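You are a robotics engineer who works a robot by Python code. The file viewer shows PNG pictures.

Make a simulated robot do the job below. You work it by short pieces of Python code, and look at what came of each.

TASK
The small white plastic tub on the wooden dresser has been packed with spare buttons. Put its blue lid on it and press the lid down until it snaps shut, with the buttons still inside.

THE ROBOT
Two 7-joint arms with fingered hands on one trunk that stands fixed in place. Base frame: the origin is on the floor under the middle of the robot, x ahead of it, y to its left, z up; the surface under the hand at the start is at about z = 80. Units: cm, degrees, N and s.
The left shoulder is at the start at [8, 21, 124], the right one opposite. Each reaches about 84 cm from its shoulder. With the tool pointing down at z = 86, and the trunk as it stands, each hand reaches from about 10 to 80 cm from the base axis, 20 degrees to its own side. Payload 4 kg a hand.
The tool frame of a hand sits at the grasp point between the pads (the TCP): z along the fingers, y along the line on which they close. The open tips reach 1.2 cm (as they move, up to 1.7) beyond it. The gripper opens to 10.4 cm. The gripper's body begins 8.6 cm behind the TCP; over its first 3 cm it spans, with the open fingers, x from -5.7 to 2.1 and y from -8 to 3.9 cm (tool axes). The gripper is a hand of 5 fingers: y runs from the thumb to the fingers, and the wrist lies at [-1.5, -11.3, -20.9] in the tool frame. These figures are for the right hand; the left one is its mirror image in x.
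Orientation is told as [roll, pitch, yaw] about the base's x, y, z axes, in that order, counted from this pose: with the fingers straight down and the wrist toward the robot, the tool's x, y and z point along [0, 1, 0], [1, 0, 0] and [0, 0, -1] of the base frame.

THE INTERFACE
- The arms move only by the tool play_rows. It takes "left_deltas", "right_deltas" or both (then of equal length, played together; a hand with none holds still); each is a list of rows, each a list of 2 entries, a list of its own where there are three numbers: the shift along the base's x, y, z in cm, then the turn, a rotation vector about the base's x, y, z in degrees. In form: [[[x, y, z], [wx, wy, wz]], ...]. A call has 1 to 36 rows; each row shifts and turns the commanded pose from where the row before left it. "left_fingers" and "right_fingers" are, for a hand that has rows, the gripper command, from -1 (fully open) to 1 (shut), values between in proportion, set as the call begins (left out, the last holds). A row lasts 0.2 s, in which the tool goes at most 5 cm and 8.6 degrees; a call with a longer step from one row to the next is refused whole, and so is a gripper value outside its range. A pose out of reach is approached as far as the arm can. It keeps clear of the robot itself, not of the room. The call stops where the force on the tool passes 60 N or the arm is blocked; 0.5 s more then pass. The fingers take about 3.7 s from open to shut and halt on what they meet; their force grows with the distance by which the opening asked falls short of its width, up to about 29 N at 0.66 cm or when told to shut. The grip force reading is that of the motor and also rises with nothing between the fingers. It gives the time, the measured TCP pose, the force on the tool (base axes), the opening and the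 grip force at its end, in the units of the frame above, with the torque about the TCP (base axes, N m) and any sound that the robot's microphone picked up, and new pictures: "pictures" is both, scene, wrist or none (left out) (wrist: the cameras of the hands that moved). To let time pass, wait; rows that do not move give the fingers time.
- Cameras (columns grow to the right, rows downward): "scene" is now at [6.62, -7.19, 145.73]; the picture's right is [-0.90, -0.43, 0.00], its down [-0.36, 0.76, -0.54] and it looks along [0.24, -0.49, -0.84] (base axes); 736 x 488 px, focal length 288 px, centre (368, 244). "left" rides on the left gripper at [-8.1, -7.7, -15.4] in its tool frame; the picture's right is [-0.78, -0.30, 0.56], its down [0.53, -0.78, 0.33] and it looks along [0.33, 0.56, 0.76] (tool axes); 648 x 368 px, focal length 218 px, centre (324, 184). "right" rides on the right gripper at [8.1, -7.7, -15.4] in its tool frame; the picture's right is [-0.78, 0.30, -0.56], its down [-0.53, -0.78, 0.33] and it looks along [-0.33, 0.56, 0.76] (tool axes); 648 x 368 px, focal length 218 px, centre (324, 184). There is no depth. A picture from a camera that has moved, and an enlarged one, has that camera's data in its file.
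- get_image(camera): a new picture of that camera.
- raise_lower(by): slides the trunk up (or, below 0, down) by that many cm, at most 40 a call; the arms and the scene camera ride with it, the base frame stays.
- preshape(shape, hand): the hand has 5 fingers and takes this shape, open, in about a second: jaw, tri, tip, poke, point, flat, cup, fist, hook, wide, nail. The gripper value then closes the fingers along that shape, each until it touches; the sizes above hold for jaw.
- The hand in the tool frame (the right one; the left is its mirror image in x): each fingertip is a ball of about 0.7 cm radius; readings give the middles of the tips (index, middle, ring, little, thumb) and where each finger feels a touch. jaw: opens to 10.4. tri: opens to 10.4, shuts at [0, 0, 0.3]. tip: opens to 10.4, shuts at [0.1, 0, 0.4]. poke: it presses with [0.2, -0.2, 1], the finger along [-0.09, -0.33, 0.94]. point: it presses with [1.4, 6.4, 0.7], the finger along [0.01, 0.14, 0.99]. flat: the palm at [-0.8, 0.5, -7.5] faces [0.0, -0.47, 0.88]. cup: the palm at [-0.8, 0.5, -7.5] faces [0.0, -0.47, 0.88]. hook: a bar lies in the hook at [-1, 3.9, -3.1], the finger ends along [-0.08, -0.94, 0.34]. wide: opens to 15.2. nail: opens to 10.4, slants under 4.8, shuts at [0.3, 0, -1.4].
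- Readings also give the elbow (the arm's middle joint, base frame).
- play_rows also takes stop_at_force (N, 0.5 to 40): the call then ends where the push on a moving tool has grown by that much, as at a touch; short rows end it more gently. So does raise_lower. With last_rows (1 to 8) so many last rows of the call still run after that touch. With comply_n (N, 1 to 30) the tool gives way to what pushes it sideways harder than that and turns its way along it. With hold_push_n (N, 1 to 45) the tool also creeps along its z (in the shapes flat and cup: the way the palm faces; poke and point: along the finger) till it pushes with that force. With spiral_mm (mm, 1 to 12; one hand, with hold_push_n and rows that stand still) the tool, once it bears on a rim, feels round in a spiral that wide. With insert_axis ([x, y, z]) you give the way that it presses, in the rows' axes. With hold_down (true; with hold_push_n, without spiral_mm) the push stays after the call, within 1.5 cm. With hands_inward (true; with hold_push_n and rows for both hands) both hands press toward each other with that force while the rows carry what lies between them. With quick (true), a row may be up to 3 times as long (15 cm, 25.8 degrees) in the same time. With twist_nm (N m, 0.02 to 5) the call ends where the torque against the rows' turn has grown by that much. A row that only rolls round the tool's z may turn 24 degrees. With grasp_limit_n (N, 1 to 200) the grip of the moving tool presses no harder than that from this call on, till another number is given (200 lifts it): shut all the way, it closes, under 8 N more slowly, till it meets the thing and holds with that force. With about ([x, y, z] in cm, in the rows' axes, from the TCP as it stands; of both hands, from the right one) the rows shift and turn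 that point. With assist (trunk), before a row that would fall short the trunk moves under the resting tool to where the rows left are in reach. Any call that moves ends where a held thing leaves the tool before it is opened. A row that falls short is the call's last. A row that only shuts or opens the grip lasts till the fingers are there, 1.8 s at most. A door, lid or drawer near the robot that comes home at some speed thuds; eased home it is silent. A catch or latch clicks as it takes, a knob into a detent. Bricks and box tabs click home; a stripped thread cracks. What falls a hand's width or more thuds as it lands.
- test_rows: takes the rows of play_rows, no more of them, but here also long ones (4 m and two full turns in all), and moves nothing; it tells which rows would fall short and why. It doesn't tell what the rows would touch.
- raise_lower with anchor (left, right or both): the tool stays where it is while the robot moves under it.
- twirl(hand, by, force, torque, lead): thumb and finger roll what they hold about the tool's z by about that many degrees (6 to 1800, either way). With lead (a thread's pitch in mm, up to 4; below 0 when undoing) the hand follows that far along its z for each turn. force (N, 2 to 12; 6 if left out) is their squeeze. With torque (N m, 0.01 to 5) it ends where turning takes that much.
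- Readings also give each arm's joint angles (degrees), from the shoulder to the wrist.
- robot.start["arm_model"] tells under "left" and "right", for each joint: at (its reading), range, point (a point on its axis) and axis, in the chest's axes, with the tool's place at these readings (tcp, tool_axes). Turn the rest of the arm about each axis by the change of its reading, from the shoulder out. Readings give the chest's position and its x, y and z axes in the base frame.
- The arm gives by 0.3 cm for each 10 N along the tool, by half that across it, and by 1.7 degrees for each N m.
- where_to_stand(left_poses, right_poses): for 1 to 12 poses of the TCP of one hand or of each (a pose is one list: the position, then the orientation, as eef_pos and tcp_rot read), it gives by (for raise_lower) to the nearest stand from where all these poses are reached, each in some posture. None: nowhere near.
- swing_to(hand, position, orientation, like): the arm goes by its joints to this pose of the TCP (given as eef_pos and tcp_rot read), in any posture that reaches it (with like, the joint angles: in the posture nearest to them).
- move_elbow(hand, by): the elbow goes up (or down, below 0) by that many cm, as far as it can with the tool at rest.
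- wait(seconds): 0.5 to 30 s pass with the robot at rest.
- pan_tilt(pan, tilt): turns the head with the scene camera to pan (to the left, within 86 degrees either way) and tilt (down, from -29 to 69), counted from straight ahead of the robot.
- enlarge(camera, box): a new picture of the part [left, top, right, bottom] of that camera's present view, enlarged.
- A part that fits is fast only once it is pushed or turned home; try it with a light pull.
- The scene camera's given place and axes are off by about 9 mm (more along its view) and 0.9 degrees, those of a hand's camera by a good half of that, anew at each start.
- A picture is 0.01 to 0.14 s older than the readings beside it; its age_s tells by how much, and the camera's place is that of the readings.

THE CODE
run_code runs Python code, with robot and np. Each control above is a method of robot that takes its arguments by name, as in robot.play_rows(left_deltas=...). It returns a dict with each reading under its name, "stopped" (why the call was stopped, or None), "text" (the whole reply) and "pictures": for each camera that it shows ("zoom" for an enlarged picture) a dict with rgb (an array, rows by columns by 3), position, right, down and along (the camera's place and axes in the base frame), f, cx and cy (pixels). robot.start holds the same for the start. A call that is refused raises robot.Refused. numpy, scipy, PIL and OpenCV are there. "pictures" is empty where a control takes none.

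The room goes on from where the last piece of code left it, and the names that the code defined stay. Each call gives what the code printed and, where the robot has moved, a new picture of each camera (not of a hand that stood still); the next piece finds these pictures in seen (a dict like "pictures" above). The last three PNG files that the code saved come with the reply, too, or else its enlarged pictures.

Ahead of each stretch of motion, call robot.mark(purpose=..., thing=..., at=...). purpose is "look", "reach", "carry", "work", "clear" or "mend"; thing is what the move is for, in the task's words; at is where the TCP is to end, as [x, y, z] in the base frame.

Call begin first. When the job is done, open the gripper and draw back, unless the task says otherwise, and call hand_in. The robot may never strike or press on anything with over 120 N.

Request:
begin()

```text
The code runs in /workdir/runs/start0.
time: 0.0
left_eef_pos: [47.59, -1.78, 106.34]
left_tcp_rot: [0.2, 0.2, 0.0]
left_contact_force: [-0.4, -1.1, 0.3]
left_wrist_torque: [0.03, -0.01, -0.02]
left_opening: 10.38
left_gripper_force: 0.0
left_shape: jaw
left_fingertips: [[-0.64, 5.86, 0.36], [1.17, 5.92, 0.34], [2.82, 6.04, -0.01], [4.31, 5.66, -1.94], [0.01, -5.84, 0.17]]
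left_joint angles: [-29.2, 45.6, -10.1, 100.8, -16.2, -114.9, 27.2]
left_elbow: [25.92, 11.45, 101.58]
right_eef_pos: [32.16, -49.33, 108.24]
right_tcp_rot: [0.1, 0.1, 0.0]
right_contact_force: [0.0, -0.2, -0.4]
right_wrist_torque: [-0.01, 0.03, 0.04]
right_opening: 10.37
right_gripper_force: 0.0
right_shape: jaw
right_fingertips: [[0.6, 5.75, 0.31], [-1.03, 5.9, 0.38], [-2.75, 5.84, 0.01], [-4.26, 5.68, -1.92], [-0.02, -5.87, 0.25]]
right_joint angles: [86.4, 49.1, -24.2, 106.7, 60.3, -115.3, -21.4]
right_elbow: [8.73, -42.3, 102.89]
trunk travel left (down, up): [-61.5, 22.5]
chest position: [0.26, -0.21, 123.98]
chest axes: [[1.0, 0.0, -0.0019], [0.0, 1.0, 0.0016], [0.0019, -0.0016, 1.0]]
head pan, tilt: [-64.3, 56.9]
at 0 s; pictures: scene, right, left
```

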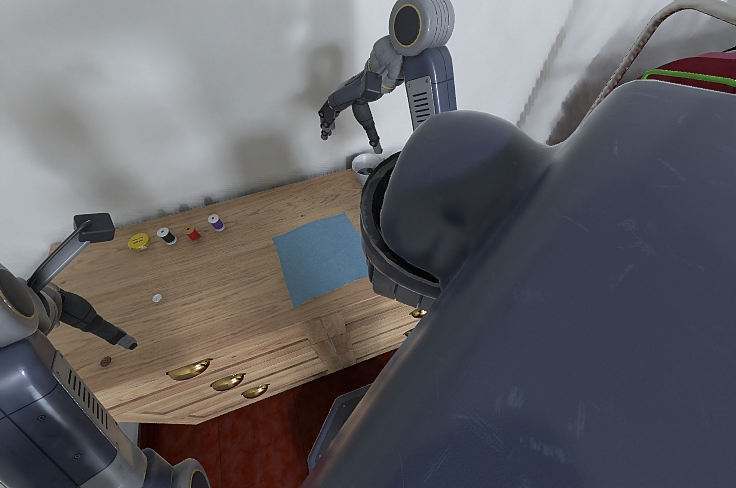

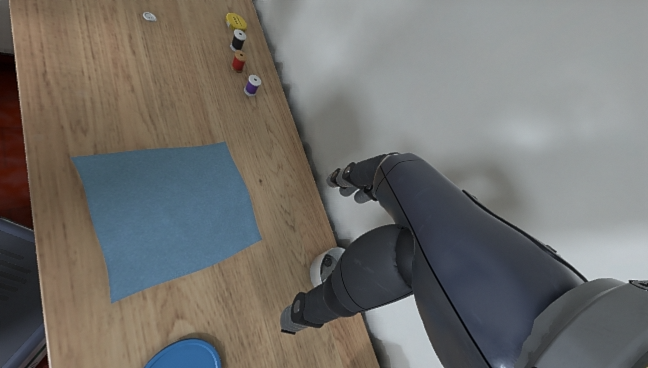

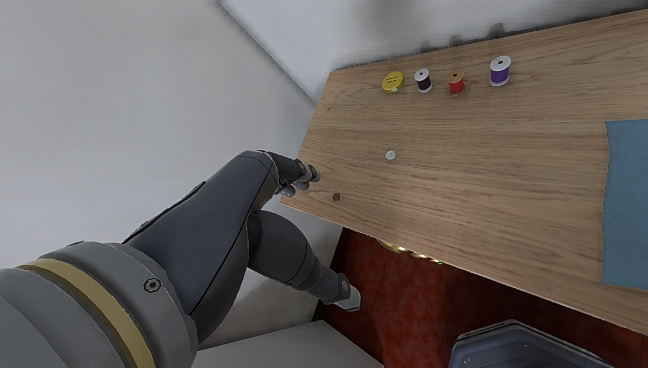

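```python
import json
from PIL import Image
S=robot.start
print(S.keys())
for k,p in S['pictures'].items():
    print(k,{a:(np.round(b,3).tolist() if a!='rgb' else b.shape) for a,b in p.items()})
print(S['arm_model'])
def ray(p,u,v):
    d=np.array(p['along'])+np.array(p['right'])*(u-p['cx'])/p['f']+np.array(p['down'])*(v-p['cy'])/p['f']
    return np.array(p['position'],float),d/np.linalg.norm(d)
def hit(p,u,v,z):
    o,d=ray(p,u,v); return o+d*(z-o[2])/d[2]
def proj(p,X):
    X=np.array(X,float)-np.array(p['position']); w=X@np.array(p['along'])
    return np.stack([p['cx']+p['f']*(X@np.array(p['right']))/w,p['cy']+p['f']*(X@np.array(p['down']))/w],-1)
P=S['pictures']
print('tub',hit(P['scene'],366,163,85),hit(P['right'],333,270,85))
print('lid',hit(P['right'],185,365,80))
for uv in [(273,238),(346,212),(293,307)]: print(hit(P['scene'],*uv,80))
for uv in [(227,142),(261,240),(73,157),(111,302)]: print(hit(P['right'],*uv,80))
z=robot.enlarge(camera='scene',box=[320,120,440,200])
z=robot.enlarge(camera='right',box=[120,200,400,368])
```

```text
dict_keys(['stopped', 'text', 'time', 'left_eef_pos', 'left_tcp_rot', 'left_contact_force', 'left_wrist_torque', 'left_opening', 'left_gripper_force', 'left_shape', 'left_fingertips', 'left_joint angles', 'left_elbow', 'right_eef_pos', 'right_tcp_rot', 'right_contact_force', 'right_wrist_torque', 'right_opening', 'right_gripper_force', 'right_shape', 'right_fingertips', 'right_joint angles', 'right_elbow', 'trunk travel left (down, up)', 'chest position', 'chest axes', 'head pan, tilt', 'pictures', 'arm_model'])
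scene {'position': [6.62, -7.19, 145.73], 'right': [-0.901, -0.434, 0.001], 'down': [-0.364, 0.756, -0.544], 'along': [0.235, -0.491, -0.839], 'f': 287.9, 'cx': 368.0, 'cy': 244.0, 'age_s': 0.032, 'rgb': (488, 736, 3)}
right {'position': [24.43, -41.12, 123.65], 'right': [0.296, -0.778, 0.554], 'down': [-0.778, -0.533, -0.333], 'along': [0.554, -0.332, -0.763], 'f': 218.1, 'cx': 324.0, 'cy': 184.0, 'age_s': 0.046, 'rgb': (368, 648, 3)}
left {'position': [39.81, -9.83, 121.73], 'right': [-0.297, -0.776, -0.556], 'down': [-0.777, 0.535, -0.33], 'along': [0.554, 0.334, -0.762], 'f': 218.1, 'cx': 324.0, 'cy': 184.0, 'age_s': 0.019, 'rgb': (368, 648, 3)}
{'left': {'at': [-29.15, 45.55, -10.09, 100.82, -16.21, -114.86, 27.25], 'range': [[-107.0, 107.0], [-66.0, 124.0], [-147.0, 147.0], [2.0, 147.0], [-164.0, 164.0], [-115.0, 115.0], [-172.0, 172.0]], 'point': [[7.75, 21.21, 6.99], [7.76, 21.2, -0.01], [13.39, 18.06, -6.3], [25.48, 11.71, -22.38], [27.79, 8.61, -13.36], [35.72, 0.17, 3.43], [39.95, 0.16, -2.15]], 'axis': [[-0.0019, 0.0016, 1.0], [-0.4872, -0.8733, 0.0005], [-0.6247, 0.3489, 0.6985], [-0.5865, -0.8002, -0.1249], [-0.389, 0.4136, -0.8232], [-0.3649, -0.8897, -0.2745], [-0.604, 0.0018, 0.7969]], 'slides': [False, False, False, False, False, False, False], 'tcp': [47.13, -1.37, -17.46], 'tool_axes': [[0.0, 1.0, -0.0023], [1.0, 0.0, 0.0028], [0.0028, -0.0023, -1.0]]}, 'right': {'at': [86.37, 49.15, -24.19, 106.68, 60.34, -115.32, -21.36], 'range': [[-107.0, 107.0], [-66.0, 124.0], [-147.0, 147.0], [2.0, 147.0], [-164.0, 164.0], [-115.0, 115.0], [-172.0, 172.0]], 'point': [[7.75, -20.79, 7.06], [7.76, -20.8, 0.06], [8.21, -27.6, -5.82], [8.35, -42.34, -20.91], [11.96, -43.71, -11.89], [20.38, -50.39, 5.45], [24.6, -50.4, -0.13]], 'axis': [[0.0019, -0.0016, -1.0], [-0.998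, -0.0633, -0.0018], [0.0491, -0.7559, -0.6528], [-0.894, -0.3248, 0.3088], [0.4126, -0.3275, 0.85], [-0.2904, -0.9317, -0.218], [0.604, -0.0017, -0.797]], 'slides': [False, False, False, False, False, False, False], 'tcp': [31.78, -48.93, -15.45], 'tool_axes': [[0.0, 1.0, -0.0022], [1.0, 0.0, 0.0027], [0.0027, -0.0022, -1.0]]}}
tub [ 37.09990477 -69.21323737  85.        ] [ 35.94676543 -66.59136259  85.        ]
lid [ 15.65924614 -49.84247319  80.        ]
[ 49.51727942 -36.04241557  80.        ]
[ 35.72890443 -52.92248297  80.        ]
[ 33.3969309  -21.76228595  80.        ]
[ 50.87241568 -35.74418058  80.        ]
[ 36.07678764 -51.68964929  80.        ]
[ 34.39544076 -20.90896377  80.        ]
[ 19.85945042 -37.01314951  80.        ]
at 0 s; pictures: 002_zoom.png, 003_zoom.png
```

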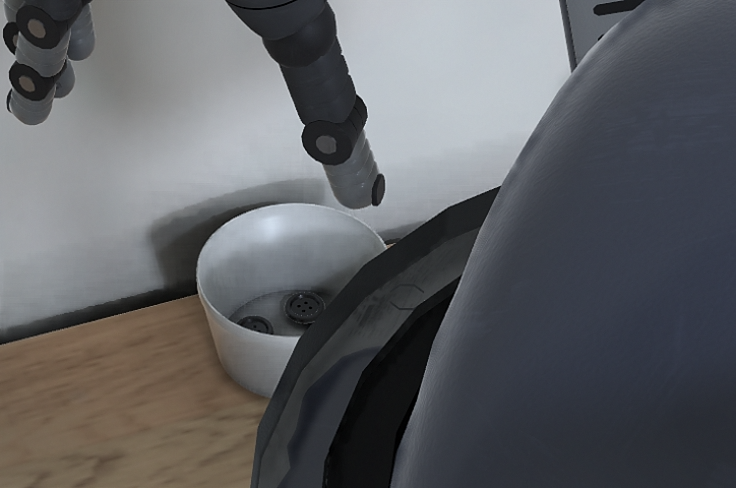

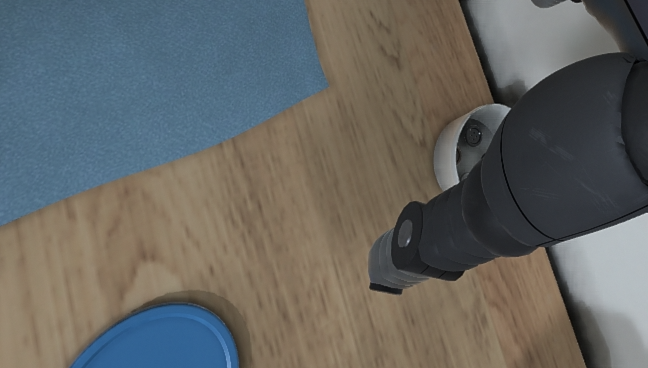

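```python
def save(p,name,scale=1):
    im=Image.fromarray(np.asarray(p['rgb']).astype('uint8'))
    if scale!=1: im=im.resize((int(im.width*scale),int(im.height*scale)),Image.LANCZOS)
    im.save(name)
zs=robot.enlarge(camera='scene',box=[340,140,412,188])['pictures']['zoom']
zl=robot.enlarge(camera='right',box=[130,307,238,368])['pictures']['zoom']
zt=robot.enlarge(camera='right',box=[280,235,388,296])['pictures']['zoom']
for p in (zs,zl,zt): print({a:(np.round(b,3).tolist() if a!='rgb' else b.shape) for a,b in p.items()})
print('back edge',[hit(P['right'],*uv,80).round(1) for uv in [(254,0),(300,130),(378,367)]])
print('front edge',[hit(P['right'],*uv,80).round(1) for uv in [(11,0),(30,200),(49,367)]])
```

```text
{'position': [6.62, -7.19, 145.73], 'right': [-0.901, -0.434, 0.001], 'down': [-0.364, 0.756, -0.544], 'along': [0.235, -0.491, -0.839], 'f': 2927.3, 'cx': 286.7, 'cy': 1057.3, 'age_s': 0.032, 'rgb': (488, 736, 3)}
{'position': [24.43, -41.12, 123.65], 'right': [0.296, -0.778, 0.554], 'down': [-0.778, -0.533, -0.333], 'along': [0.554, -0.332, -0.763], 'f': 1308.4, 'cx': 1164.0, 'cy': -736.0, 'age_s': 0.046, 'rgb': (368, 648, 3)}
{'position': [24.43, -41.12, 123.65], 'right': [0.296, -0.778, 0.554], 'down': [-0.778, -0.533, -0.333], 'along': [0.554, -0.332, -0.763], 'f': 1308.4, 'cx': 264.0, 'cy': -305.0, 'age_s': 0.046, 'rgb': (368, 648, 3)}
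back edge [array([ 98.3, -16.8,  80. ]), array([ 66.5, -47.9,  80. ]), array([ 23.2, -88. ,  80. ])]
front edge [array([51.3,  1.1, 80. ]), array([ 27.2, -21.8,  80. ]), array([ 12.6, -36.1,  80. ])]
at 0 s; pictures: 004_zoom.png, 005_zoom.png, 006_zoom.png
```

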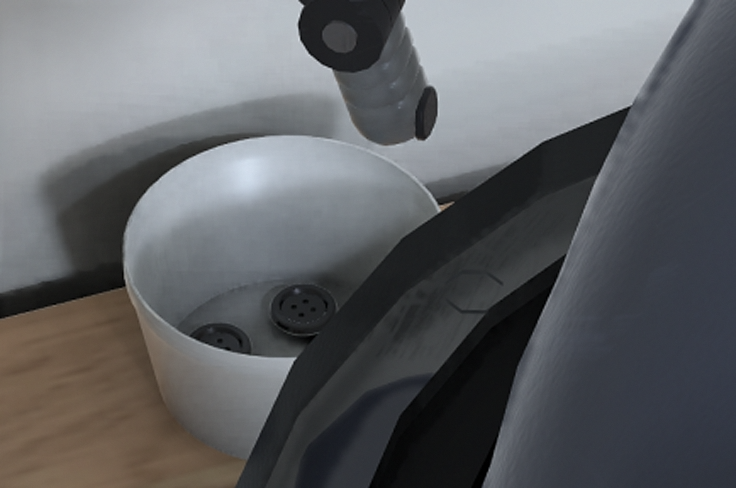

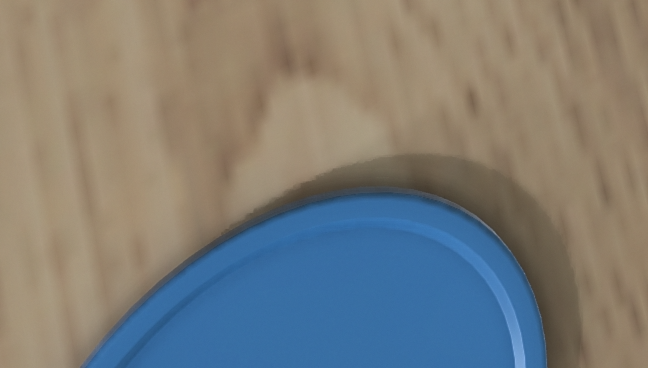

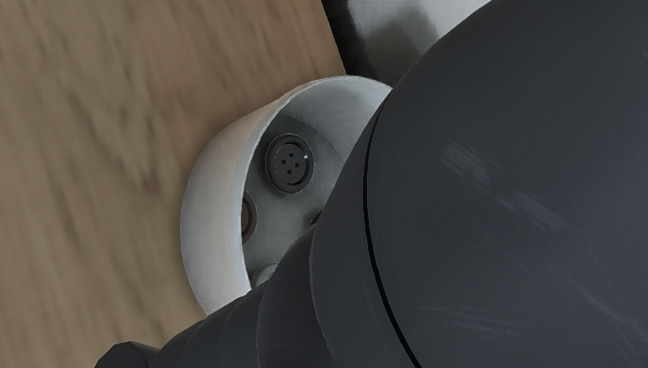

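```python
from scipy.optimize import least_squares
def fitc(pts):
    pts=np.array(pts)[:,:2]
    A=np.c_[2*pts,np.ones(len(pts))]; s=np.linalg.lstsq(A,(pts**2).sum(1),rcond=None)[0]
    r=np.sqrt(s[2]+s[0]**2+s[1]**2)
    f=least_squares(lambda q:np.hypot(*(pts-q[:2]).T)-q[2],[s[0],s[1],r])
    return f.x.round(2),round(float(np.sqrt(np.mean(f.fun**2))),3)
lidpts=[(83,366),(130,313),(190,258),(250,221),(310,198),(370,189),(420,193),(470,213),(510,252),(535,300),(546,360)]
for z in (80,81,82): print('lid',z,fitc([hit(zl,*uv,z) for uv in lidpts]))
rim_s=[(123,258),(130,218),(160,178),(210,148),(280,135),(340,142),(400,168),(438,207),(135,297),(170,329),(220,350),(290,359)]
rim_r=[(390,87),(345,75),(300,88),(265,125),(245,175),(240,220),(247,285)]
for z in (83,84,85,86,87,88): print('tub',z,fitc([hit(zs,*uv,z) for uv in rim_s]),fitc([hit(zt,*uv,z) for uv in rim_r]))
base_s=[(164,405),(180,428),(210,447),(243,459)]
base_r=[(205,148),(188,180),(180,225),(186,270),(205,312)]
for z in (79,80,81): print('base',z,fitc([hit(zs,*uv,z) for uv in base_s]),fitc([hit(zt,*uv,z) for uv in base_r]))
def tri(obs):
    A=np.zeros((3,3));b=np.zeros(3)
    for p,u,v in obs:
        o,d=ray(p,u,v);M=np.eye(3)-np.outer(d,d);A+=M;b+=M@o
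    X=np.linalg.solve(A,b);return X.round(2),[ (proj(p,X)-[u,v]).round(1).tolist() for p,u,v in obs]
print(tri([(P['scene'],157,298),(P['right'],150,16),(P['left'],390,155)]))
print(tri([(P['scene'],273,238),(P['right'],227,142),(P['left'],606,121)]))
print(tri([(P['scene'],293,307),(P['right'],73,157),(P['left'],602,283)]))
```

```text
lid 80 (array([ 13.62, -50.37,   5.31]), 0.021)
lid 81 (array([ 13.87, -50.16,   5.19]), 0.021)
lid 82 (array([ 14.11, -49.95,   5.07]), 0.02)
tub 83 (array([ 37.35, -71.07,   5.09]), 0.046) (array([ 36.84, -69.75,   5.18]), 0.036)
tub 84 (array([ 36.86, -70.05,   5.  ]), 0.045) (array([ 36.53, -69.05,   5.05]), 0.035)
tub 85 (array([ 36.37, -69.04,   4.92]), 0.044) (array([ 36.23, -68.34,   4.93]), 0.034)
tub 86 (array([ 35.88, -68.02,   4.84]), 0.044) (array([ 35.92, -67.64,   4.8 ]), 0.033)
tub 87 (array([ 35.39, -67.  ,   4.76]), 0.043) (array([ 35.62, -66.94,   4.67]), 0.032)
tub 88 (array([ 34.9 , -65.98,   4.68]), 0.042) (array([ 35.31, -66.23,   4.54]), 0.032)
base 79 (array([ 36.91, -69.59,   3.87]), 0.018) (array([ 36.45, -68.9 ,   4.23]), 0.01)
base 80 (array([ 36.46, -68.65,   3.81]), 0.018) (array([ 36.18, -68.28,   4.13]), 0.01)
base 81 (array([ 36.01, -67.72,   3.75]), 0.018) (array([ 35.91, -67.66,   4.04]), 0.01)
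(array([66.29, -8.93, 79.48]), [[-5.8, -0.9], [-1.3, 2.9], [3.0, 0.6]])
(array([ 51.61, -36.05,  78.21]), [[-4.3, 0.9], [1.3, 2.5], [7.3, 0.8]])
(array([ 34.49, -21.09,  79.06]), [[-4.5, 1.9], [4.1, 2.9], [9.8, 4.1]])
at 0 s; pictures: none, as the robot has not moved
```

```python
wa=robot.enlarge(camera='scene',box=[120,170,250,256])['pictures']['zoom']
wb=robot.enlarge(camera='left',box=[370,5,540,101])['pictures']['zoom']
wc=robot.enlarge(camera='right',box=[170,0,380,119])['pictures']['zoom']
for yaw in (-60,-47,-30,-15,0,15,30,43):
    try:
        r=robot.where_to_stand(right_poses=[[36.1,-68.2,86,0,0,yaw],[36.1,-68.2,91,0,0,yaw]])
        print(yaw,r['text'])
    except Exception as e: print(yaw,e)
for yaw in (-90,-60,-47,-30,-15,0,15,30,43):
    try:
        r=robot.where_to_stand(right_poses=[[13.9,-50.2,81,0,0,yaw],[13.9,-50.2,91,0,0,yaw]])
        print('lid',yaw,r['text'])
    except Exception as e: print(yaw,e)
```

```text
-60 by: 0.0
-47 by: 0.0
-30 by: -10.0
-15 by: -10.0
0 by: -10.0
15 by: -10.0
30 by: None
43 by: None
lid -90 by: 0.0
lid -60 by: 0.0
lid -47 by: 0.0
lid -30 by: 0.0
lid -15 by: 0.0
lid 0 by: 0.0
lid 15 by: 0.0
lid 30 by: 0.0
lid 43 by: 0.0
at 0 s; pictures: scene, 007_zoom.png, 008_zoom.png, 009_zoom.png
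```

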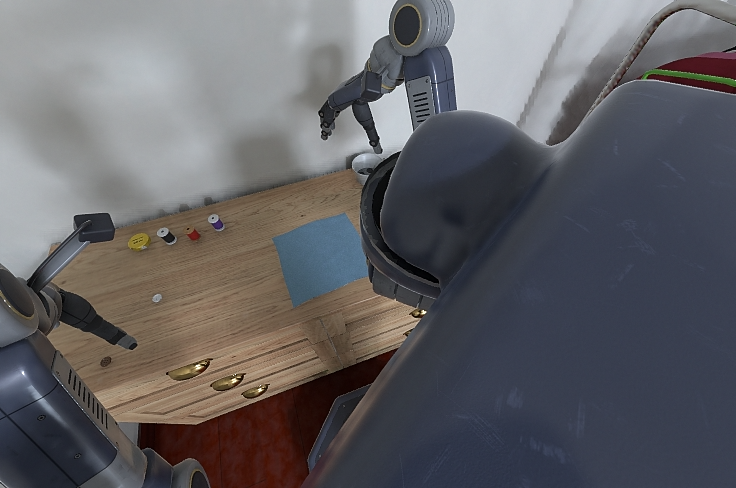

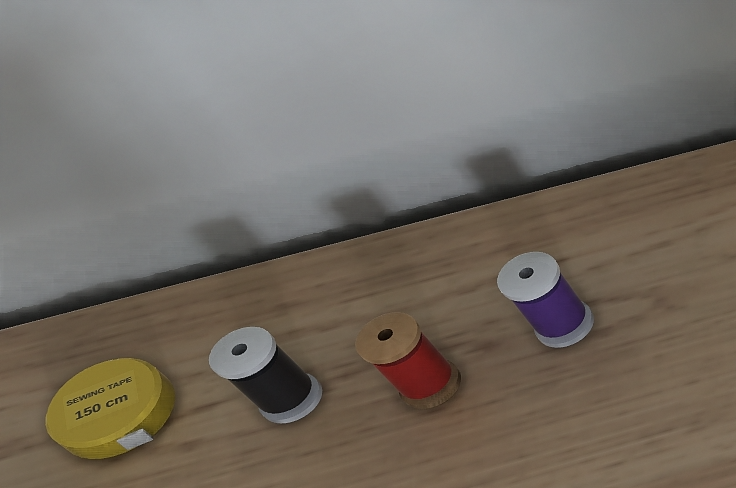

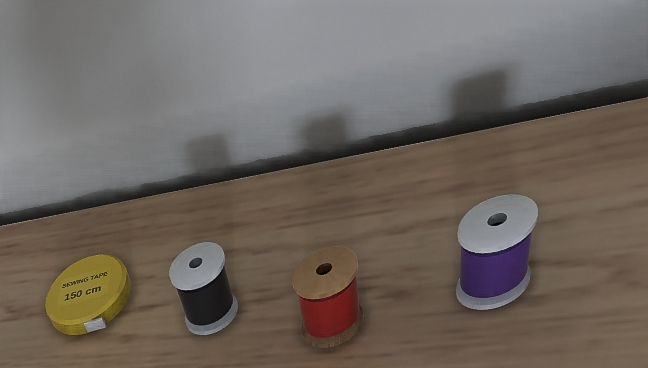

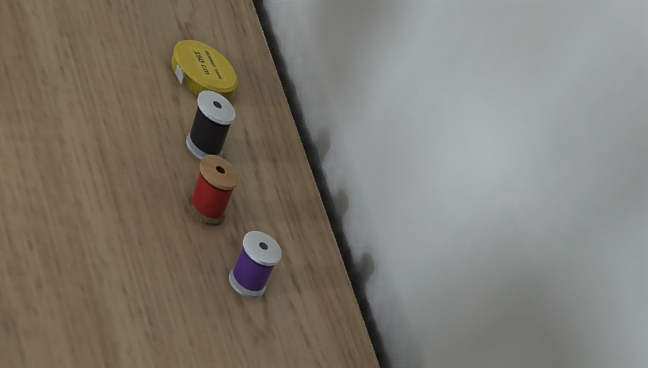

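```python
from scipy.spatial.transform import Rotation as Rot
def corr(p,q):
    R=Rot.from_rotvec(np.radians(q[3:6])).as_matrix(); o=dict(p)
    o['position']=np.array(p['position'])+q[:3]
    for k in ('right','down','along'): o[k]=R@np.array(p[k])
    return o
feats={'purple':[(0,wa,526,273),(1,wb,497,219),(2,wc,263,245)],
'red':[(0,wa,385,334),(1,wb,323,269),(2,wc,220,169)],
'black':[(0,wa,239,349),(1,wb,195,263),(2,wc,217,104)],
'tab':[(0,wa,134,439),(1,wb,95,325),(2,wc,179,75)],
'shp':[(0,wa,492,150),(1,wb,481,72),(2,wc,371,262)],
'shr':[(0,wa,355,190),(1,wb,325,115),(2,wc,346,196)],
'shb':[(0,wa,220,220),(1,wb,208,137),(2,wc,327,134)],
'btn':[(0,P['scene'],157,298),(1,P['left'],390.5,155),(2,P['right'],150,16.5)],
'c1':[(0,P['scene'],273,238),(1,P['left'],606,121),(2,P['right'],227,142)],
'c2':[(0,P['scene'],293.5,307),(1,P['left'],602,283),(2,P['right'],73,157)],
'c3':[(0,P['scene'],346,212),(2,P['right'],261.5,239.5)]}
names=list(feats)
X0=[tri([o[1:] for o in feats[n]])[0] for n in names]
def res(x):
    q=x[:18].reshape(3,6);X=x[18:-4].reshape(-1,3);t=x[-4:];r=[]
    for n,Xi in zip(names,X):
        for c,p,u,v in feats[n]:
            s=p['f']/250*(1.2 if n.startswith('sh') else 0.4)
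            r+=list((proj(corr(p,q[c]),Xi)-[u,v])/s)
        if n in('c1','c2','c3'): r.append((Xi[2]-80.1)/0.6)
    for c,p,pts in((0,zs,rim_s),(2,zt,rim_r)):
        for uv in pts: r.append((np.hypot(*(hit(corr(p,q[c]),*uv,t[2])[:2]-t[:2]))-t[3])/0.08)
    for c,s in enumerate((1,.55,.55)): r+=list(q[c,:3]/(.6*s))+list(q[c,3:]/(.6*s))
    return np.array(r)
f=least_squares(res,np.r_[np.zeros(18),np.ravel(X0),36,-68,85,4.9])
q=f.x[:18].reshape(3,6);print(q.round(2),f.cost)
for n,X in zip(names,f.x[18:-4].reshape(-1,3)): print(n,X.round(2))
print('tub',f.x[-4:].round(2))
E=np.array([hit(corr(wa,q[0]),0,329,80),hit(corr(wa,q[0]),735,140,80),hit(corr(zs,q[0]),0,319,80),hit(corr(zs,q[0]),450,202,80),hit(corr(zt,q[2]),322,0,80),hit(corr(wc,q[2]),380,367,80),hit(corr(P['right'],q[2]),378,367,80)])
c=E.mean(0);dv=np.linalg.svd(E-c)[2][0];nw=np.array([dv[1],-dv[0],0]);nw*=np.sign(nw[0])
print('normal',nw,np.degrees(np.arctan2(nw[1],nw[0])),((E-c)@nw).round(2),'edge',c@nw)
for n,X in zip(names,f.x[18:-4].reshape(-1,3)):
    if n.startswith('sh'): print(n,(X-c)@nw)
print('tub',(f.x[-4:-1]-c)@nw)
for z in (80.5,81): print('lid',z,fitc([hit(corr(zl,q[2]),*uv,z) for uv in lidpts]))
```

```text
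[[ 0.53  0.84 -0.07  0.43 -0.68 -0.79]
 [-0.49 -0.27  0.48 -0.05  0.13 -0.33]
 [ 0.33  0.01 -0.24 -0.14  0.05  0.54]] 18.70451016254482
purple [ 66.87 -32.28  83.99]
red [ 70.46 -26.63  83.94]
black [ 76.09 -23.12  83.96]
tab [ 80.58 -18.11  80.32]
shp [ 76.93 -38.97  81.28]
shr [ 81.68 -33.84  81.18]
shb [ 85.86 -29.32  81.78]
btn [66.21 -8.97 79.97]
c1 [ 51.21 -35.58  79.48]
c2 [ 34.5  -20.91  79.72]
c3 [ 36.4  -51.6   80.36]
tub [ 36.92 -68.45  84.54   4.92]
normal [ 0.7030816  -0.71110918 -0.        ] -45.32523324338765 [-0.09 -0.11 -0.08 -0.03  0.27  0.17 -0.12] edge 79.49324700560686
shp 2.307289532172517
shr 1.9993003386118193
shb 1.7178021688391676
tub -4.854819703932564
lid 80.5 (array([ 14.18, -50.42,   5.23]), 0.021)
lid 81 (array([ 14.3 , -50.31,   5.17]), 0.021)
at 0 s; pictures: none, as the robot has not moved
```

```python
R0=np.array([[0,1,0],[1,0,0],[0,0,-1.]]).T
def Rtool(rpy): return Rot.from_euler('xyz',rpy,degrees=True).as_matrix()@R0
def rowsto(p0,r0,p1,r1,n=None,vmax=3.5,wmax=7.5,via=None):
    p0=np.array(p0,float);p1=np.array(p1,float)
    w=np.degrees(Rot.from_matrix(Rtool(r1)@Rtool(r0).T).as_rotvec())
    C=[p0]+[np.array(v,float) for v in (via or [])]+[p1]
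    def bez(s):
        Q=C
        while len(Q)>1: Q=[a*(1-s)+b*s for a,b in zip(Q,Q[1:])]
        return Q[0]
    for m in ([n] if n else range(2,37)):
        t=np.linspace(0,1,m+1);s=t*t*(3-2*t)
        d=np.diff([bez(x) for x in s],axis=0);ds=np.diff(s)
        if np.linalg.norm(d,axis=1).max()<=vmax and ds.max()*np.linalg.norm(w)<=wmax: break
    return [[a.round(4).tolist(),(w*b).round(4).tolist()] for a,b in zip(d,ds)]
p0=S['right_eef_pos'];r0=S['right_tcp_rot']
for yaw in (-20,-35,-45,-60,-75,-90):
  for yaw2 in (-100,):
    W=[(p0,r0),([14.2,-50.3,90],[0,0,yaw]),([14.2,-50.3,81],[0,0,yaw]),([14.2,-50.3,88],[0,0,yaw]),([36.5,-68.3,90],[0,0,yaw2]),([36.5,-68.3,85],[0,0,yaw2]),([36.5,-68.3,95],[0,0,yaw2])]
    rows=sum([rowsto(*a,*b,n=(4 if i in(0,3) else 1)) for i,(a,b) in enumerate(zip(W,W[1:]))],[])
    r=robot.test_rows(right_deltas=rows);print(yaw,yaw2,r['text'])
```

```text
-20 -100 every row is in reach
right fingertips at the last pose, as now bent (base frame): [[36.0, -74.0, 94.8], [34.3, -73.8, 94.7], [32.6, -73.5, 95.1], [31.2, -73.0, 97.0], [37.4, -62.3, 94.9]]
-35 -100 every row is in reach
right fingertips at the last pose, as now bent (base frame): [[36.0, -74.0, 94.8], [34.3, -73.8, 94.7], [32.6, -73.5, 95.1], [31.2, -73.0, 97.0], [37.4, -62.3, 94.9]]
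-45 -100 every row is in reach
right fingertips at the last pose, as now bent (base frame): [[36.0, -74.0, 94.8], [34.3, -73.8, 94.7], [32.6, -73.5, 95.1], [31.2, -73.0, 97.0], [37.4, -62.3, 94.9]]
-60 -100 every row is in reach
right fingertips at the last pose, as now bent (base frame): [[36.0, -74.0, 94.8], [34.3, -73.8, 94.7], [32.6, -73.5, 95.1], [31.2, -73.0, 97.0], [37.4, -62.3, 94.9]]
-75 -100 every row is in reach
right fingertips at the last pose, as now bent (base frame): [[36.0, -74.0, 94.8], [34.3, -73.8, 94.7], [32.6, -73.5, 95.1], [31.2, -73.0, 97.0], [37.4, -62.3, 94.9]]
-90 -100 every row is in reach
right fingertips at the last pose, as now bent (base frame): [[36.0, -74.0, 94.8], [34.3, -73.8, 94.7], [32.6, -73.5, 95.1], [31.2, -73.0, 97.0], [37.4, -62.3, 94.9]]
at 0 s; pictures: scene
```

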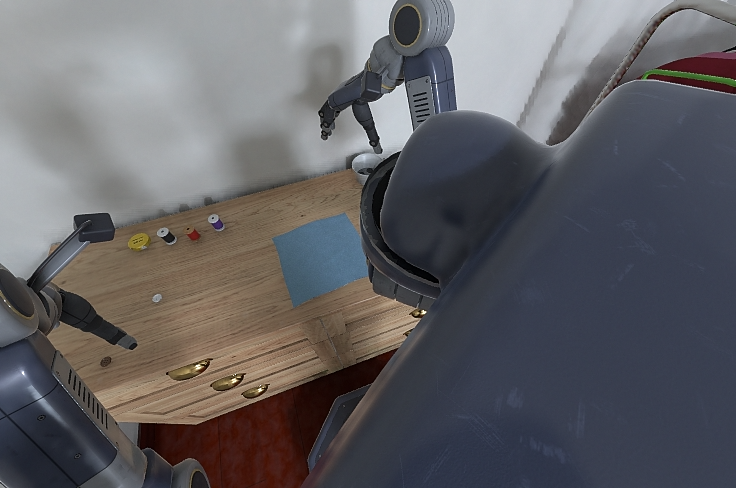

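```python
robot.mark(purpose='reach',thing='blue lid',at=[14.2,-50.3,81.2])
r=robot.preshape(shape='wide',hand='right');print(r['right_fingertips'],r['right_opening'])
def show(r):
    for k in ('stopped','time','right_eef_pos','right_tcp_rot','right_contact_force','right_wrist_torque','right_opening','right_gripper_force','right_fingertips','right_joint angles','right_elbow'): print(k,r.get(k))
rows=rowsto(r['right_eef_pos'],r['right_tcp_rot'],[15.0,-50.2,94],[0,0,-60])
r=robot.play_rows(right_deltas=rows,right_fingers=-0.7)
print(r['text'])
```

```text
[[0.62, 8.32, -1.29], [-1.07, 8.15, -1.2], [-2.75, 8.06, -1.34], [-4.46, 7.5, -3.43], [0.02, -8.31, -1.35]] 14.71
time: 4.4
left_eef_pos: [47.59, -1.78, 106.31]
left_tcp_rot: [0.2, 0.2, 0.0]
left_contact_force: [0.1, 0.1, -0.3]
left_wrist_torque: [-0.01, 0.0, 0.02]
left_opening: 10.38
left_gripper_force: 0.1
left_shape: jaw
left_fingertips: [[-0.64, 5.86, 0.36], [1.17, 5.92, 0.34], [2.82, 6.04, -0.01], [4.31, 5.66, -1.94], [0.01, -5.84, 0.17]]
left_joint angles: [-29.2, 45.7, -10.1, 100.6, -16.2, -114.9, 27.3]
left_elbow: [25.92, 11.45, 101.58]
right_eef_pos: [14.88, -50.01, 94.19]
right_tcp_rot: [-0.3, 0.2, -59.6]
right_contact_force: [-0.2, 0.3, -0.4]
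right_wrist_torque: [0.0, 0.03, 0.02]
right_opening: 13.0
right_gripper_force: 0.0
right_shape: wide
right_fingertips: [[0.59, 7.06, -0.55], [-1.07, 7.17, -0.4], [-2.84, 7.18, -0.67], [-4.34, 6.98, -2.82], [-0.02, -7.22, -0.54]]
right_joint angles: [91.2, 1.3, -0.8, 129.8, 17.9, -97.8, -23.1]
right_elbow: [7.94, -19.72, 93.87]
right joints allow a turn about the tool's z of: [70.0, -40.0]
trunk travel left (down, up): [-61.5, 22.5]
chest position: [0.18, -0.24, 123.94]
chest axes: [[1.0, 0.0, -0.0016], [0.0, 1.0, 0.001], [0.0016, -0.001, 1.0]]
head pan, tilt: [-64.3, 56.9]
at 4 s; pictures: scene, right
```

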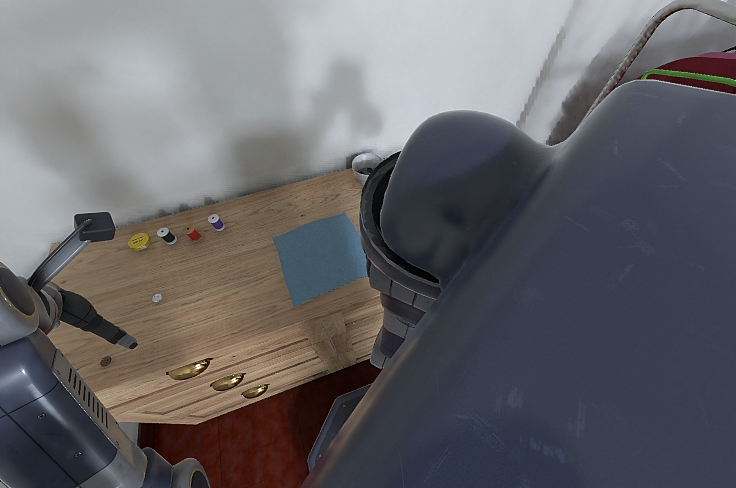

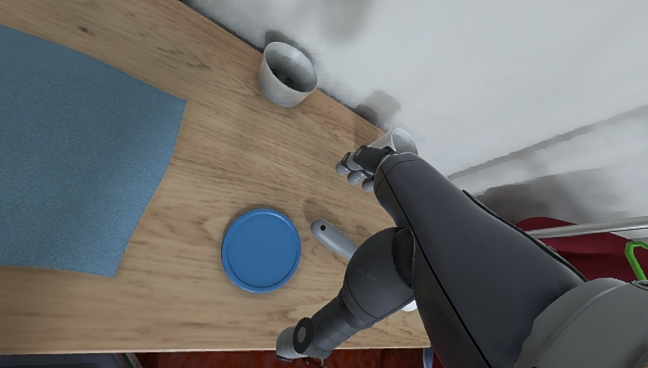

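```python
A=seen['right'];rA=r
l2=robot.enlarge(camera='right',box=[175,200,351,300])['pictures']['zoom']
t2=robot.enlarge(camera='right',box=[215,28,363,112])['pictures']['zoom']
o2=robot.enlarge(camera='right',box=[320,100,470,185])['pictures']['zoom']
print({a:(np.round(b,3).tolist() if a!='rgb' else b.shape) for a,b in A.items()})
```

```text
{'position': [18.24, -39.39, 109.52], 'right': [-0.518, -0.646, 0.56], 'down': [-0.855, 0.401, -0.328], 'along': [-0.013, -0.649, -0.761], 'f': 218.1, 'cx': 324.0, 'cy': 184.0, 'age_s': 0.051, 'rgb': (368, 648, 3)}
at 4 s; pictures: 038_zoom.png, 039_zoom.png, 040_zoom.png
```

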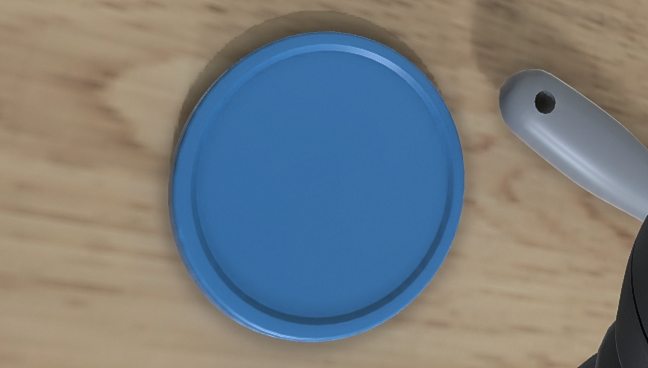

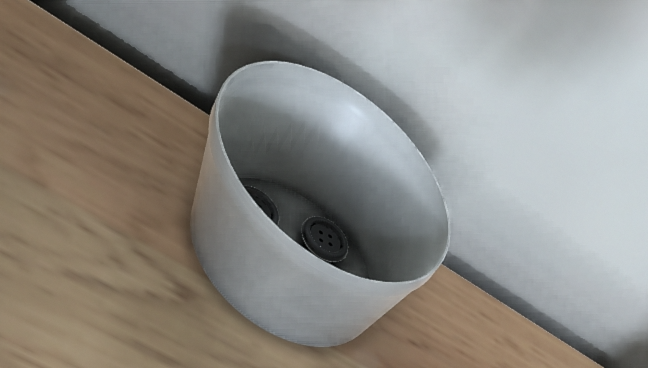

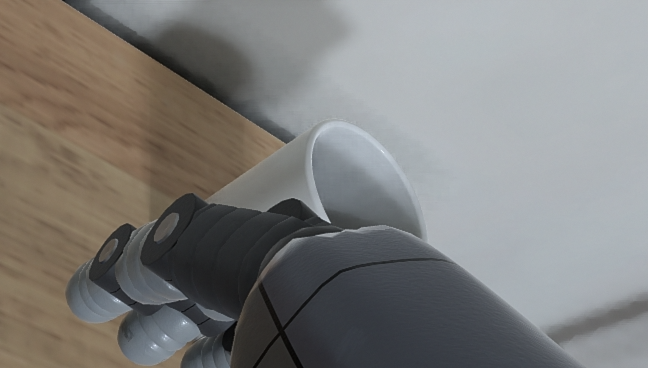

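```python
import cv2
from scipy.ndimage import map_coordinates,gaussian_filter
def mosaic(cam='right',k=4):
    W,H=(648,368) if cam!='scene' else (736,488)
    w,h=W//k,H//k;big=np.zeros((H*k,W*k,3),np.uint8);first=None
    for i in range(k):
        for j in range(k):
            p=robot.enlarge(camera=cam,box=[j*w,i*h,(j+1)*w,(i+1)*h])['pictures']['zoom']
            if first is None: first=dict(p)
            big[i*H:(i+1)*H,j*W:(j+1)*W]=p['rgb']
    first['rgb']=big;return first
MA=mosaic();print(MA['f'],MA['cx'],MA['cy'])
def ortho(p,x0,x1,y0,y1,z,res=0.05):
    xs=np.arange(x0,x1,res);ys=np.arange(y1,y0,-res);X,Y=np.meshgrid(xs,ys)
    uv=proj(p,np.stack([X,Y,np.full_like(X,z)],-1)).astype(np.float32)
    return cv2.remap(np.asarray(p['rgb'],np.uint8),uv[...,0]-.5,uv[...,1]-.5,cv2.INTER_LINEAR)
lid2=[(330,32),(380,44),(430,83),(458,135),(464,190),(450,245),(410,300),(350,334),(290,338),(240,318),(195,268),(174,200),(185,140),(220,85),(270,46)]
for z in (80,80.5,81,81.5): print('lid',z,fitc([hit(l2,*uv,z) for uv in lid2]),fitc([hit(zl,*uv,z) for uv in lidpts]))
rim2=[(268,60),(230,73),(215,110),(226,160),(262,212),(320,259),(390,282),(430,273),(450,235),(436,178),(395,123),(330,76)]
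for z in (84,85,85.5,86,87): print('tub',z,fitc([hit(t2,*uv,z) for uv in rim2]),fitc([hit(zt,*uv,z) for uv in rim_r]))
base2=[(192,230),(203,268),(235,308),(280,337),(320,347)]
for z in (79.5,80,80.5): print('base',z,fitc([hit(t2,*uv,z) for uv in base2]),fitc([hit(zt,*uv,z) for uv in base_r]))
print('handle',[hit(l2,*uv,81.3).round(1) for uv in [(500,100),(535,69),(545,101),(560,172),(645,221),(647,152)]])
print('edge',[ (hit(t2,*uv,80).round(1),round(hit(t2,*uv,80)@nw,2)) for uv in [(32,0),(208,114),(442,264),(604,367)]])
for z in (88,90): print('mug',fitc([hit(o2,*uv,z) for uv in [(333,120),(308,145),(308,190),(370,135),(405,175),(425,230)]]))
o1=ortho(P['right'],-5,55,-85,-25,80,0.08);o2_=ortho(MA,-5,55,-85,-25,80,0.08)
Image.fromarray(np.hstack([o1,o2_])).save('ortho.png')
```

```text
872.3 1296.0 736.0
lid 80 (array([ 14.56, -49.93,   5.35]), 0.034) (array([ 13.62, -50.37,   5.31]), 0.021)
lid 80.5 (array([ 14.63, -49.75,   5.26]), 0.034) (array([ 13.74, -50.27,   5.25]), 0.021)
lid 81 (array([ 14.69, -49.57,   5.17]), 0.033) (array([ 13.87, -50.16,   5.19]), 0.021)
lid 81.5 (array([ 14.75, -49.4 ,   5.08]), 0.033) (array([ 13.99, -50.05,   5.13]), 0.02)
tub 84 (array([ 38.21, -69.02,   5.17]), 0.033) (array([ 36.53, -69.05,   5.05]), 0.035)
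tub 85 (array([ 37.42, -67.86,   4.97]), 0.032) (array([ 36.23, -68.34,   4.93]), 0.034)
tub 85.5 (array([ 37.03, -67.28,   4.87]), 0.031) (array([ 36.07, -67.99,   4.86]), 0.034)
tub 86 (array([ 36.64, -66.7 ,   4.77]), 0.03) (array([ 35.92, -67.64,   4.8 ]), 0.033)
tub 87 (array([ 35.86, -65.54,   4.56]), 0.029) (array([ 35.62, -66.94,   4.67]), 0.032)
base 79.5 (array([ 37.52, -68.15,   4.16]), 0.014) (array([ 36.32, -68.59,   4.18]), 0.01)
base 80 (array([ 37.2 , -67.67,   4.09]), 0.014) (array([ 36.18, -68.28,   4.13]), 0.01)
base 80.5 (array([ 36.88, -67.19,   4.02]), 0.014) (array([ 36.05, -67.97,   4.09]), 0.01)
handle [array([ 13.3, -56.8,  81.3]), array([ 13.4, -59.1,  81.3]), array([ 12.1, -58.7,  81.3]), array([  9.4, -57.5,  81.3]), array([  5.2, -59.9,  81.3]), array([  7.3, -62. ,  81.3])]
edge [(array([ 49.8, -63.2,  80. ]), np.float64(79.93)), (array([ 44.5, -68.2,  80. ]), np.float64(79.79)), (array([ 35.9, -76.5,  80. ]), np.float64(79.67)), (array([ 28.5, -83.7,  80. ]), np.float64(79.62))]
mug (array([ 15.59, -81.02,   4.36]), 0.098)
mug (array([ 15.84, -77.15,   3.96]), 0.089)
at 4 s; pictures: ortho.png
```

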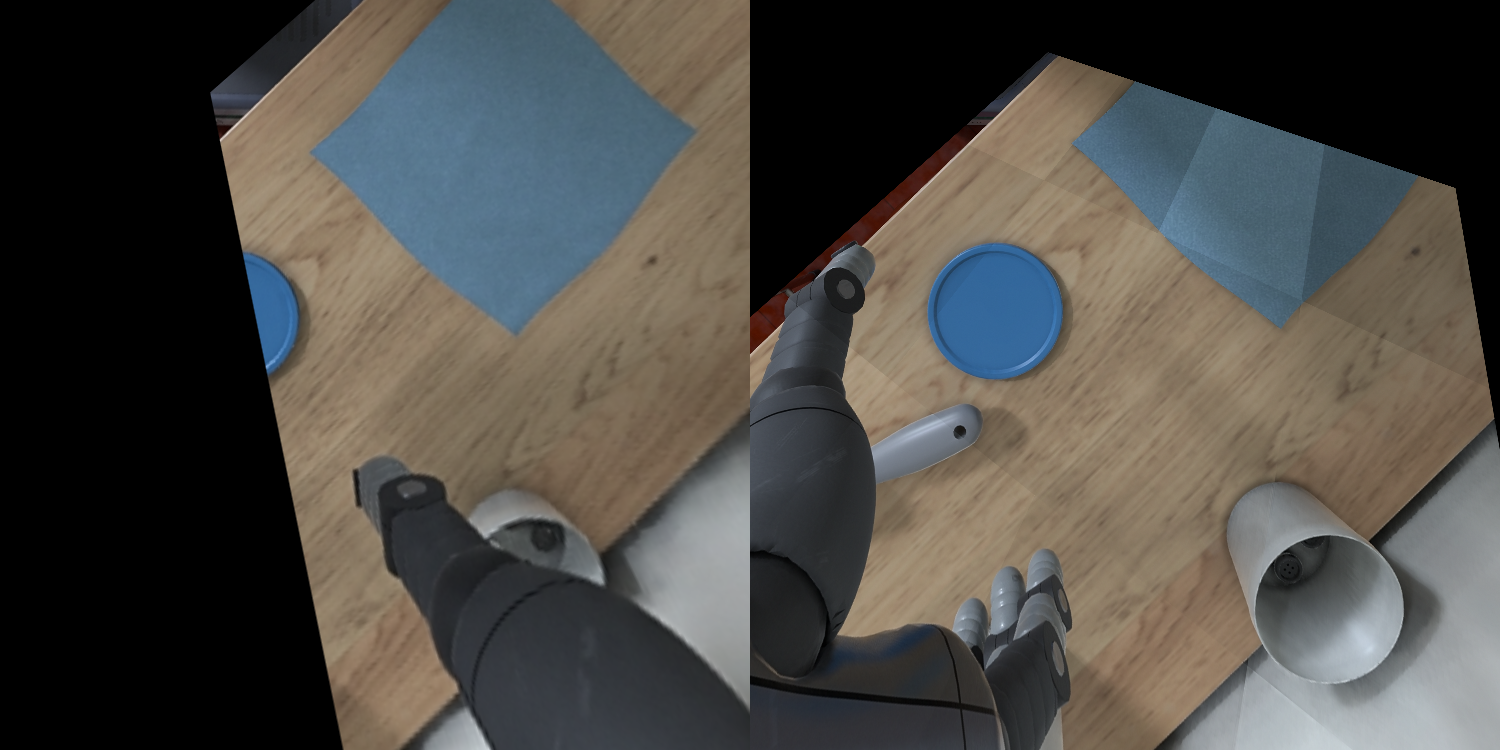

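```python
from PIL import ImageDraw
def tool2base(r,X): return np.array(r['right_eef_pos'])+np.array(X)@Rtool(r['right_tcp_rot']).T
def drawtips(p,r,name,box=None,extra=None,scale=1):
    im=Image.fromarray(np.asarray(p['rgb'],np.uint8));d=ImageDraw.Draw(im)
    for t in r['right_fingertips']:
        X=tool2base(r,t);v=X-np.array(p['position']);v/=np.linalg.norm(v)
        a=np.cross(v,[0,0,1.]);a/=np.linalg.norm(a);b=np.cross(v,a);th=np.linspace(0,2*np.pi,40)
        uv=proj(p,X+0.7*(np.outer(np.cos(th),a)+np.outer(np.sin(th),b)));d.line([tuple(x) for x in uv],fill=(255,0,0))
    for pts,col in (extra or []): d.line([tuple(x) for x in proj(p,pts)],fill=col)
    if box: im=im.crop(box)
    if scale!=1: im=im.resize((int(im.width*scale),int(im.height*scale)),Image.LANCZOS)
    im.save(name)
drawtips(MA,rA,'tips.png',box=(850,480,1750,1472))
def woodmask(o):
    o=o.astype(float);return (o[...,0]>o[...,2]*1.25)&(o[...,0]>70)&(o[...,1]>o[...,0]*0.6)
def matches(pa,pb,x0,x1,y0,y1,z=80,res=0.08,win=28,srch=24,step=30,thr=0.6):
    a=ortho(pa,x0,x1,y0,y1,z,res);b=ortho(pb,x0,x1,y0,y1,z,res)
    def hp(o):
        g=np.log(o.astype(np.float32).mean(2)+5);return gaussian_filter(g,1.5)-gaussian_filter(g,7)
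    ga,gb=hp(a),hp(b);ma,mb=woodmask(a),woodmask(b);out=[]
    m=win+srch
    for i in range(m,a.shape[0]-m,step):
        for j in range(m,a.shape[1]-m,step):
            if ma[i-win-6:i+win+6,j-win-6:j+win+6].mean()<.995 or mb[i-win:i+win,j-win:j+win].mean()<.9: continue
            c=cv2.matchTemplate(gb[i-m:i+m,j-m:j+m],ga[i-win:i+win,j-win:j+win],cv2.TM_CCOEFF_NORMED)
            k,l=np.unravel_index(c.argmax(),c.shape)
            if c[k,l]<thr or min(k,l)==0 or max(k,l)==2*srch: continue
            dk=(c[k-1,l]-c[k+1,l])/(2*(c[k-1,l]-2*c[k,l]+c[k+1,l]));dl=(c[k,l-1]-c[k,l+1])/(2*(c[k,l-1]-2*c[k,l]+c[k,l+1]))
            Xa=[x0+j*res,y1-i*res,z];Xb=[x0+(j+l+dl-srch)*res,y1-(i+k+dk-srch)*res,z]
            out.append((proj(pa,Xa),proj(pb,Xb),np.array(Xa),np.array(Xb)-Xa,c[k,l]))
    return out
M01=matches(P['right'],MA,-5,60,-85,-25)
print(len(M01))
for m in M01[::3]: print(m[2].round(1),m[3].round(2),round(m[4],2))
```

```text
56
[ 18.4 -41.2  80. ] [0.97 0.71 0.  ] 0.91
[ 23.2 -48.4  80. ] [0.96 0.64 0.  ] 0.98
[ 23.2 -50.8  80. ] [0.97 0.64 0.  ] 0.98
[ 44.8 -50.8  80. ] [1.04 0.68 0.  ] 0.9
[ 25.6 -53.2  80. ] [0.97 0.64 0.  ] 0.98
[ 42.4 -53.2  80. ] [1.04 0.66 0.  ] 0.91
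[ 23.2 -55.6  80. ] [0.99 0.63 0.  ] 0.98
[ 30.4 -55.6  80. ] [1.06 0.69 0.  ] 0.96
[ 37.6 -55.6  80. ] [1.02 0.67 0.  ] 0.96
[ 44.8 -55.6  80. ] [1.04 0.67 0.  ] 0.94
[ 20.8 -58.   80. ] [0.98 0.63 0.  ] 0.98
[ 28. -58.  80.] [1.   0.68 0.  ] 0.95
[ 35.2 -58.   80. ] [1.02 0.67 0.  ] 0.98
[ 42.4 -58.   80. ] [1.04 0.67 0.  ] 0.98
[ 49.6 -58.   80. ] [1.05 0.64 0.  ] 0.91
[ 35.2 -60.4  80. ] [1.02 0.66 0.  ] 0.97
[ 42.4 -60.4  80. ] [1.05 0.65 0.  ] 0.96
[ 42.4 -62.8  80. ] [1.06 0.62 0.  ] 0.95
[ 25.6 -77.2  80. ] [1.04 0.62 0.  ] 0.98
at 4 s; pictures: tips.png
```

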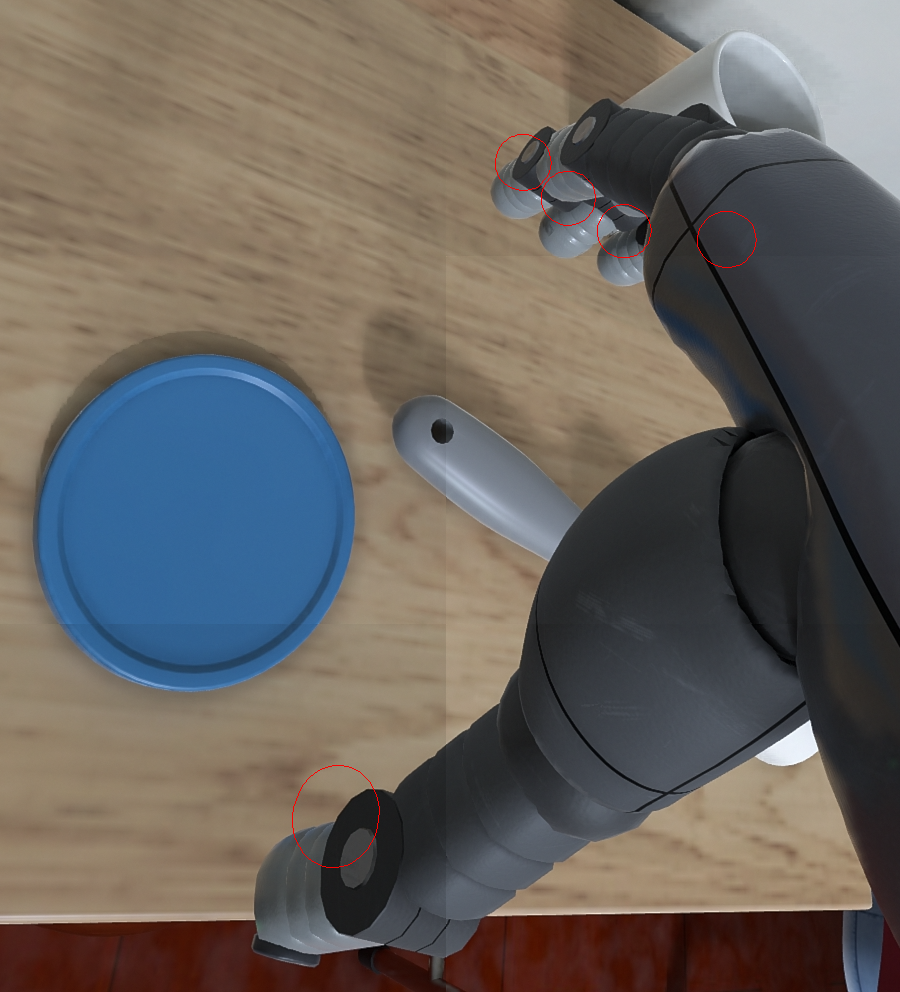

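```python
# camera error in the camera's own axes
def cc(p,q):
    B=np.array([p['right'],p['down'],p['along']],float).T
    U,_,Vt=np.linalg.svd(B);B=U@Vt
    Bn=B@Rot.from_rotvec(np.radians(q[3:6])).as_matrix();o=dict(p)
    o['position']=np.array(p['position'])+B@q[:3]
    o['right'],o['down'],o['along']=Bn.T;return o
def hits(p,uv,z):
    uv=np.array(uv,float);d=np.array(p['along'])+np.outer((uv[:,0]-p['cx'])/p['f'],p['right'])+np.outer((uv[:,1]-p['cy'])/p['f'],p['down'])
    o=np.array(p['position']);return o+d*((z-o[2])/d[:,2])[:,None]
tipobs=[(MA,rA,0,(517+850,193+480),3),(MA,rA,1,(566+850,230+480),3),(MA,rA,2,(623+850,259+480),3),(MA,rA,4,(305+850,888+480),10)]
pairs=[(P['right'],MA,M01)]
circ={'lid':[(zl,lidpts),(l2,lid2)],'rim':[(zt,rim_r),(t2,rim2)]}
def solve(x0=None):
    cn=list(circ)
    def res(x):
        q=x[:6];z=x[6];r=list(q[:3]/.5)+list(q[3:]/.5)+[(z-80)/.7]
        for p,rr,i,uv,s in tipobs: r+=list((proj(cc(p,q),tool2base(rr,rr['right_fingertips'][i]))-uv)/s)
        for pa,pb,M in pairs:
            d=hits(cc(pa,q),[m[0] for m in M],z)-hits(cc(pb,q),[m[1] for m in M],z);d=d[:,:2]
            r+=list(((d-d.mean(0))/.06).ravel())+list(d.mean(0)/.08)
        for k,n in enumerate(cn):
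            t=x[7+4*k:11+4*k]
            for p,pts in circ[n]: r+=list((np.hypot(*(hits(cc(p,q),pts,t[2])[:,:2]-t[:2]).T)-t[3])/.12)
        return np.array(r)
    init={'lid':[14,-50,81,5.2],'rim':[36.5,-68,85,4.9]}
    f=least_squares(res,np.r_[np.zeros(6),80,np.ravel([init[n] for n in cn])],loss='soft_l1')
    sd=np.sqrt(np.diag(np.linalg.inv(f.jac.T@f.jac)))
    print('q',f.x[:6].round(2),sd[:6].round(2),'z',f.x[6].round(2),sd[6].round(2),'cost',f.cost)
    for k,n in enumerate(cn): print(n,f.x[7+4*k:11+4*k].round(2),sd[7+4*k:11+4*k].round(2))
    print('tipres',f.fun[7:7+2*len(tipobs)].round(1))
    return f.x
x=solve();Q=x[:6];ZT=x[6]
print('base',fitc(hits(cc(t2,Q),base2,ZT)),fitc(hits(cc(zt,Q),base_r,ZT)))
print('handle',hits(cc(l2,Q),[(500,100),(535,69),(545,101),(560,172)],ZT+2).round(1))
print('edge',hits(cc(t2,Q),[(32,0),(208,114),(442,264),(604,367)],ZT)@nw, x[11:14]@nw)
l3=robot.enlarge(camera='right',box=[210,200,318,261])['pictures']['zoom']
l4=robot.enlarge(camera='right',box=[210,240,318,301])['pictures']['zoom']
Image.fromarray(np.vstack([l3['rgb'],l4['rgb']])).resize((1296,1472),Image.LANCZOS).save('lidbig.png')
```

```text
q [ 0.37 -0.49  0.86  0.68 -0.39 -0.52] [0.06 0.08 0.14 0.2  0.12 0.2 ] z 80.45 0.32 cost 52.73431084656201
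lid [ 15.31 -50.34  81.43   5.06] [0.12 0.26 0.6  0.09]
rim [ 37.42 -67.49  85.76   4.77] [0.21 0.31 0.35 0.06]
tipres [ 0.1 -0.9 -0.5 -0.9 -0.2  0.9 -0.1  0.9]
base (array([ 37.56, -67.76,   4.  ]), 0.012) (array([ 37.46, -67.76,   4.06]), 0.009)
handle [[ 14.1 -57.   82.4]
 [ 14.3 -59.2  82.4]
 [ 13.  -58.8  82.4]
 [ 10.4 -57.7  82.4]]
edge [80.01663086 79.96495411 79.97861837 80.04893298] 74.29925338676847
at 4 s; pictures: lidbig.png
```

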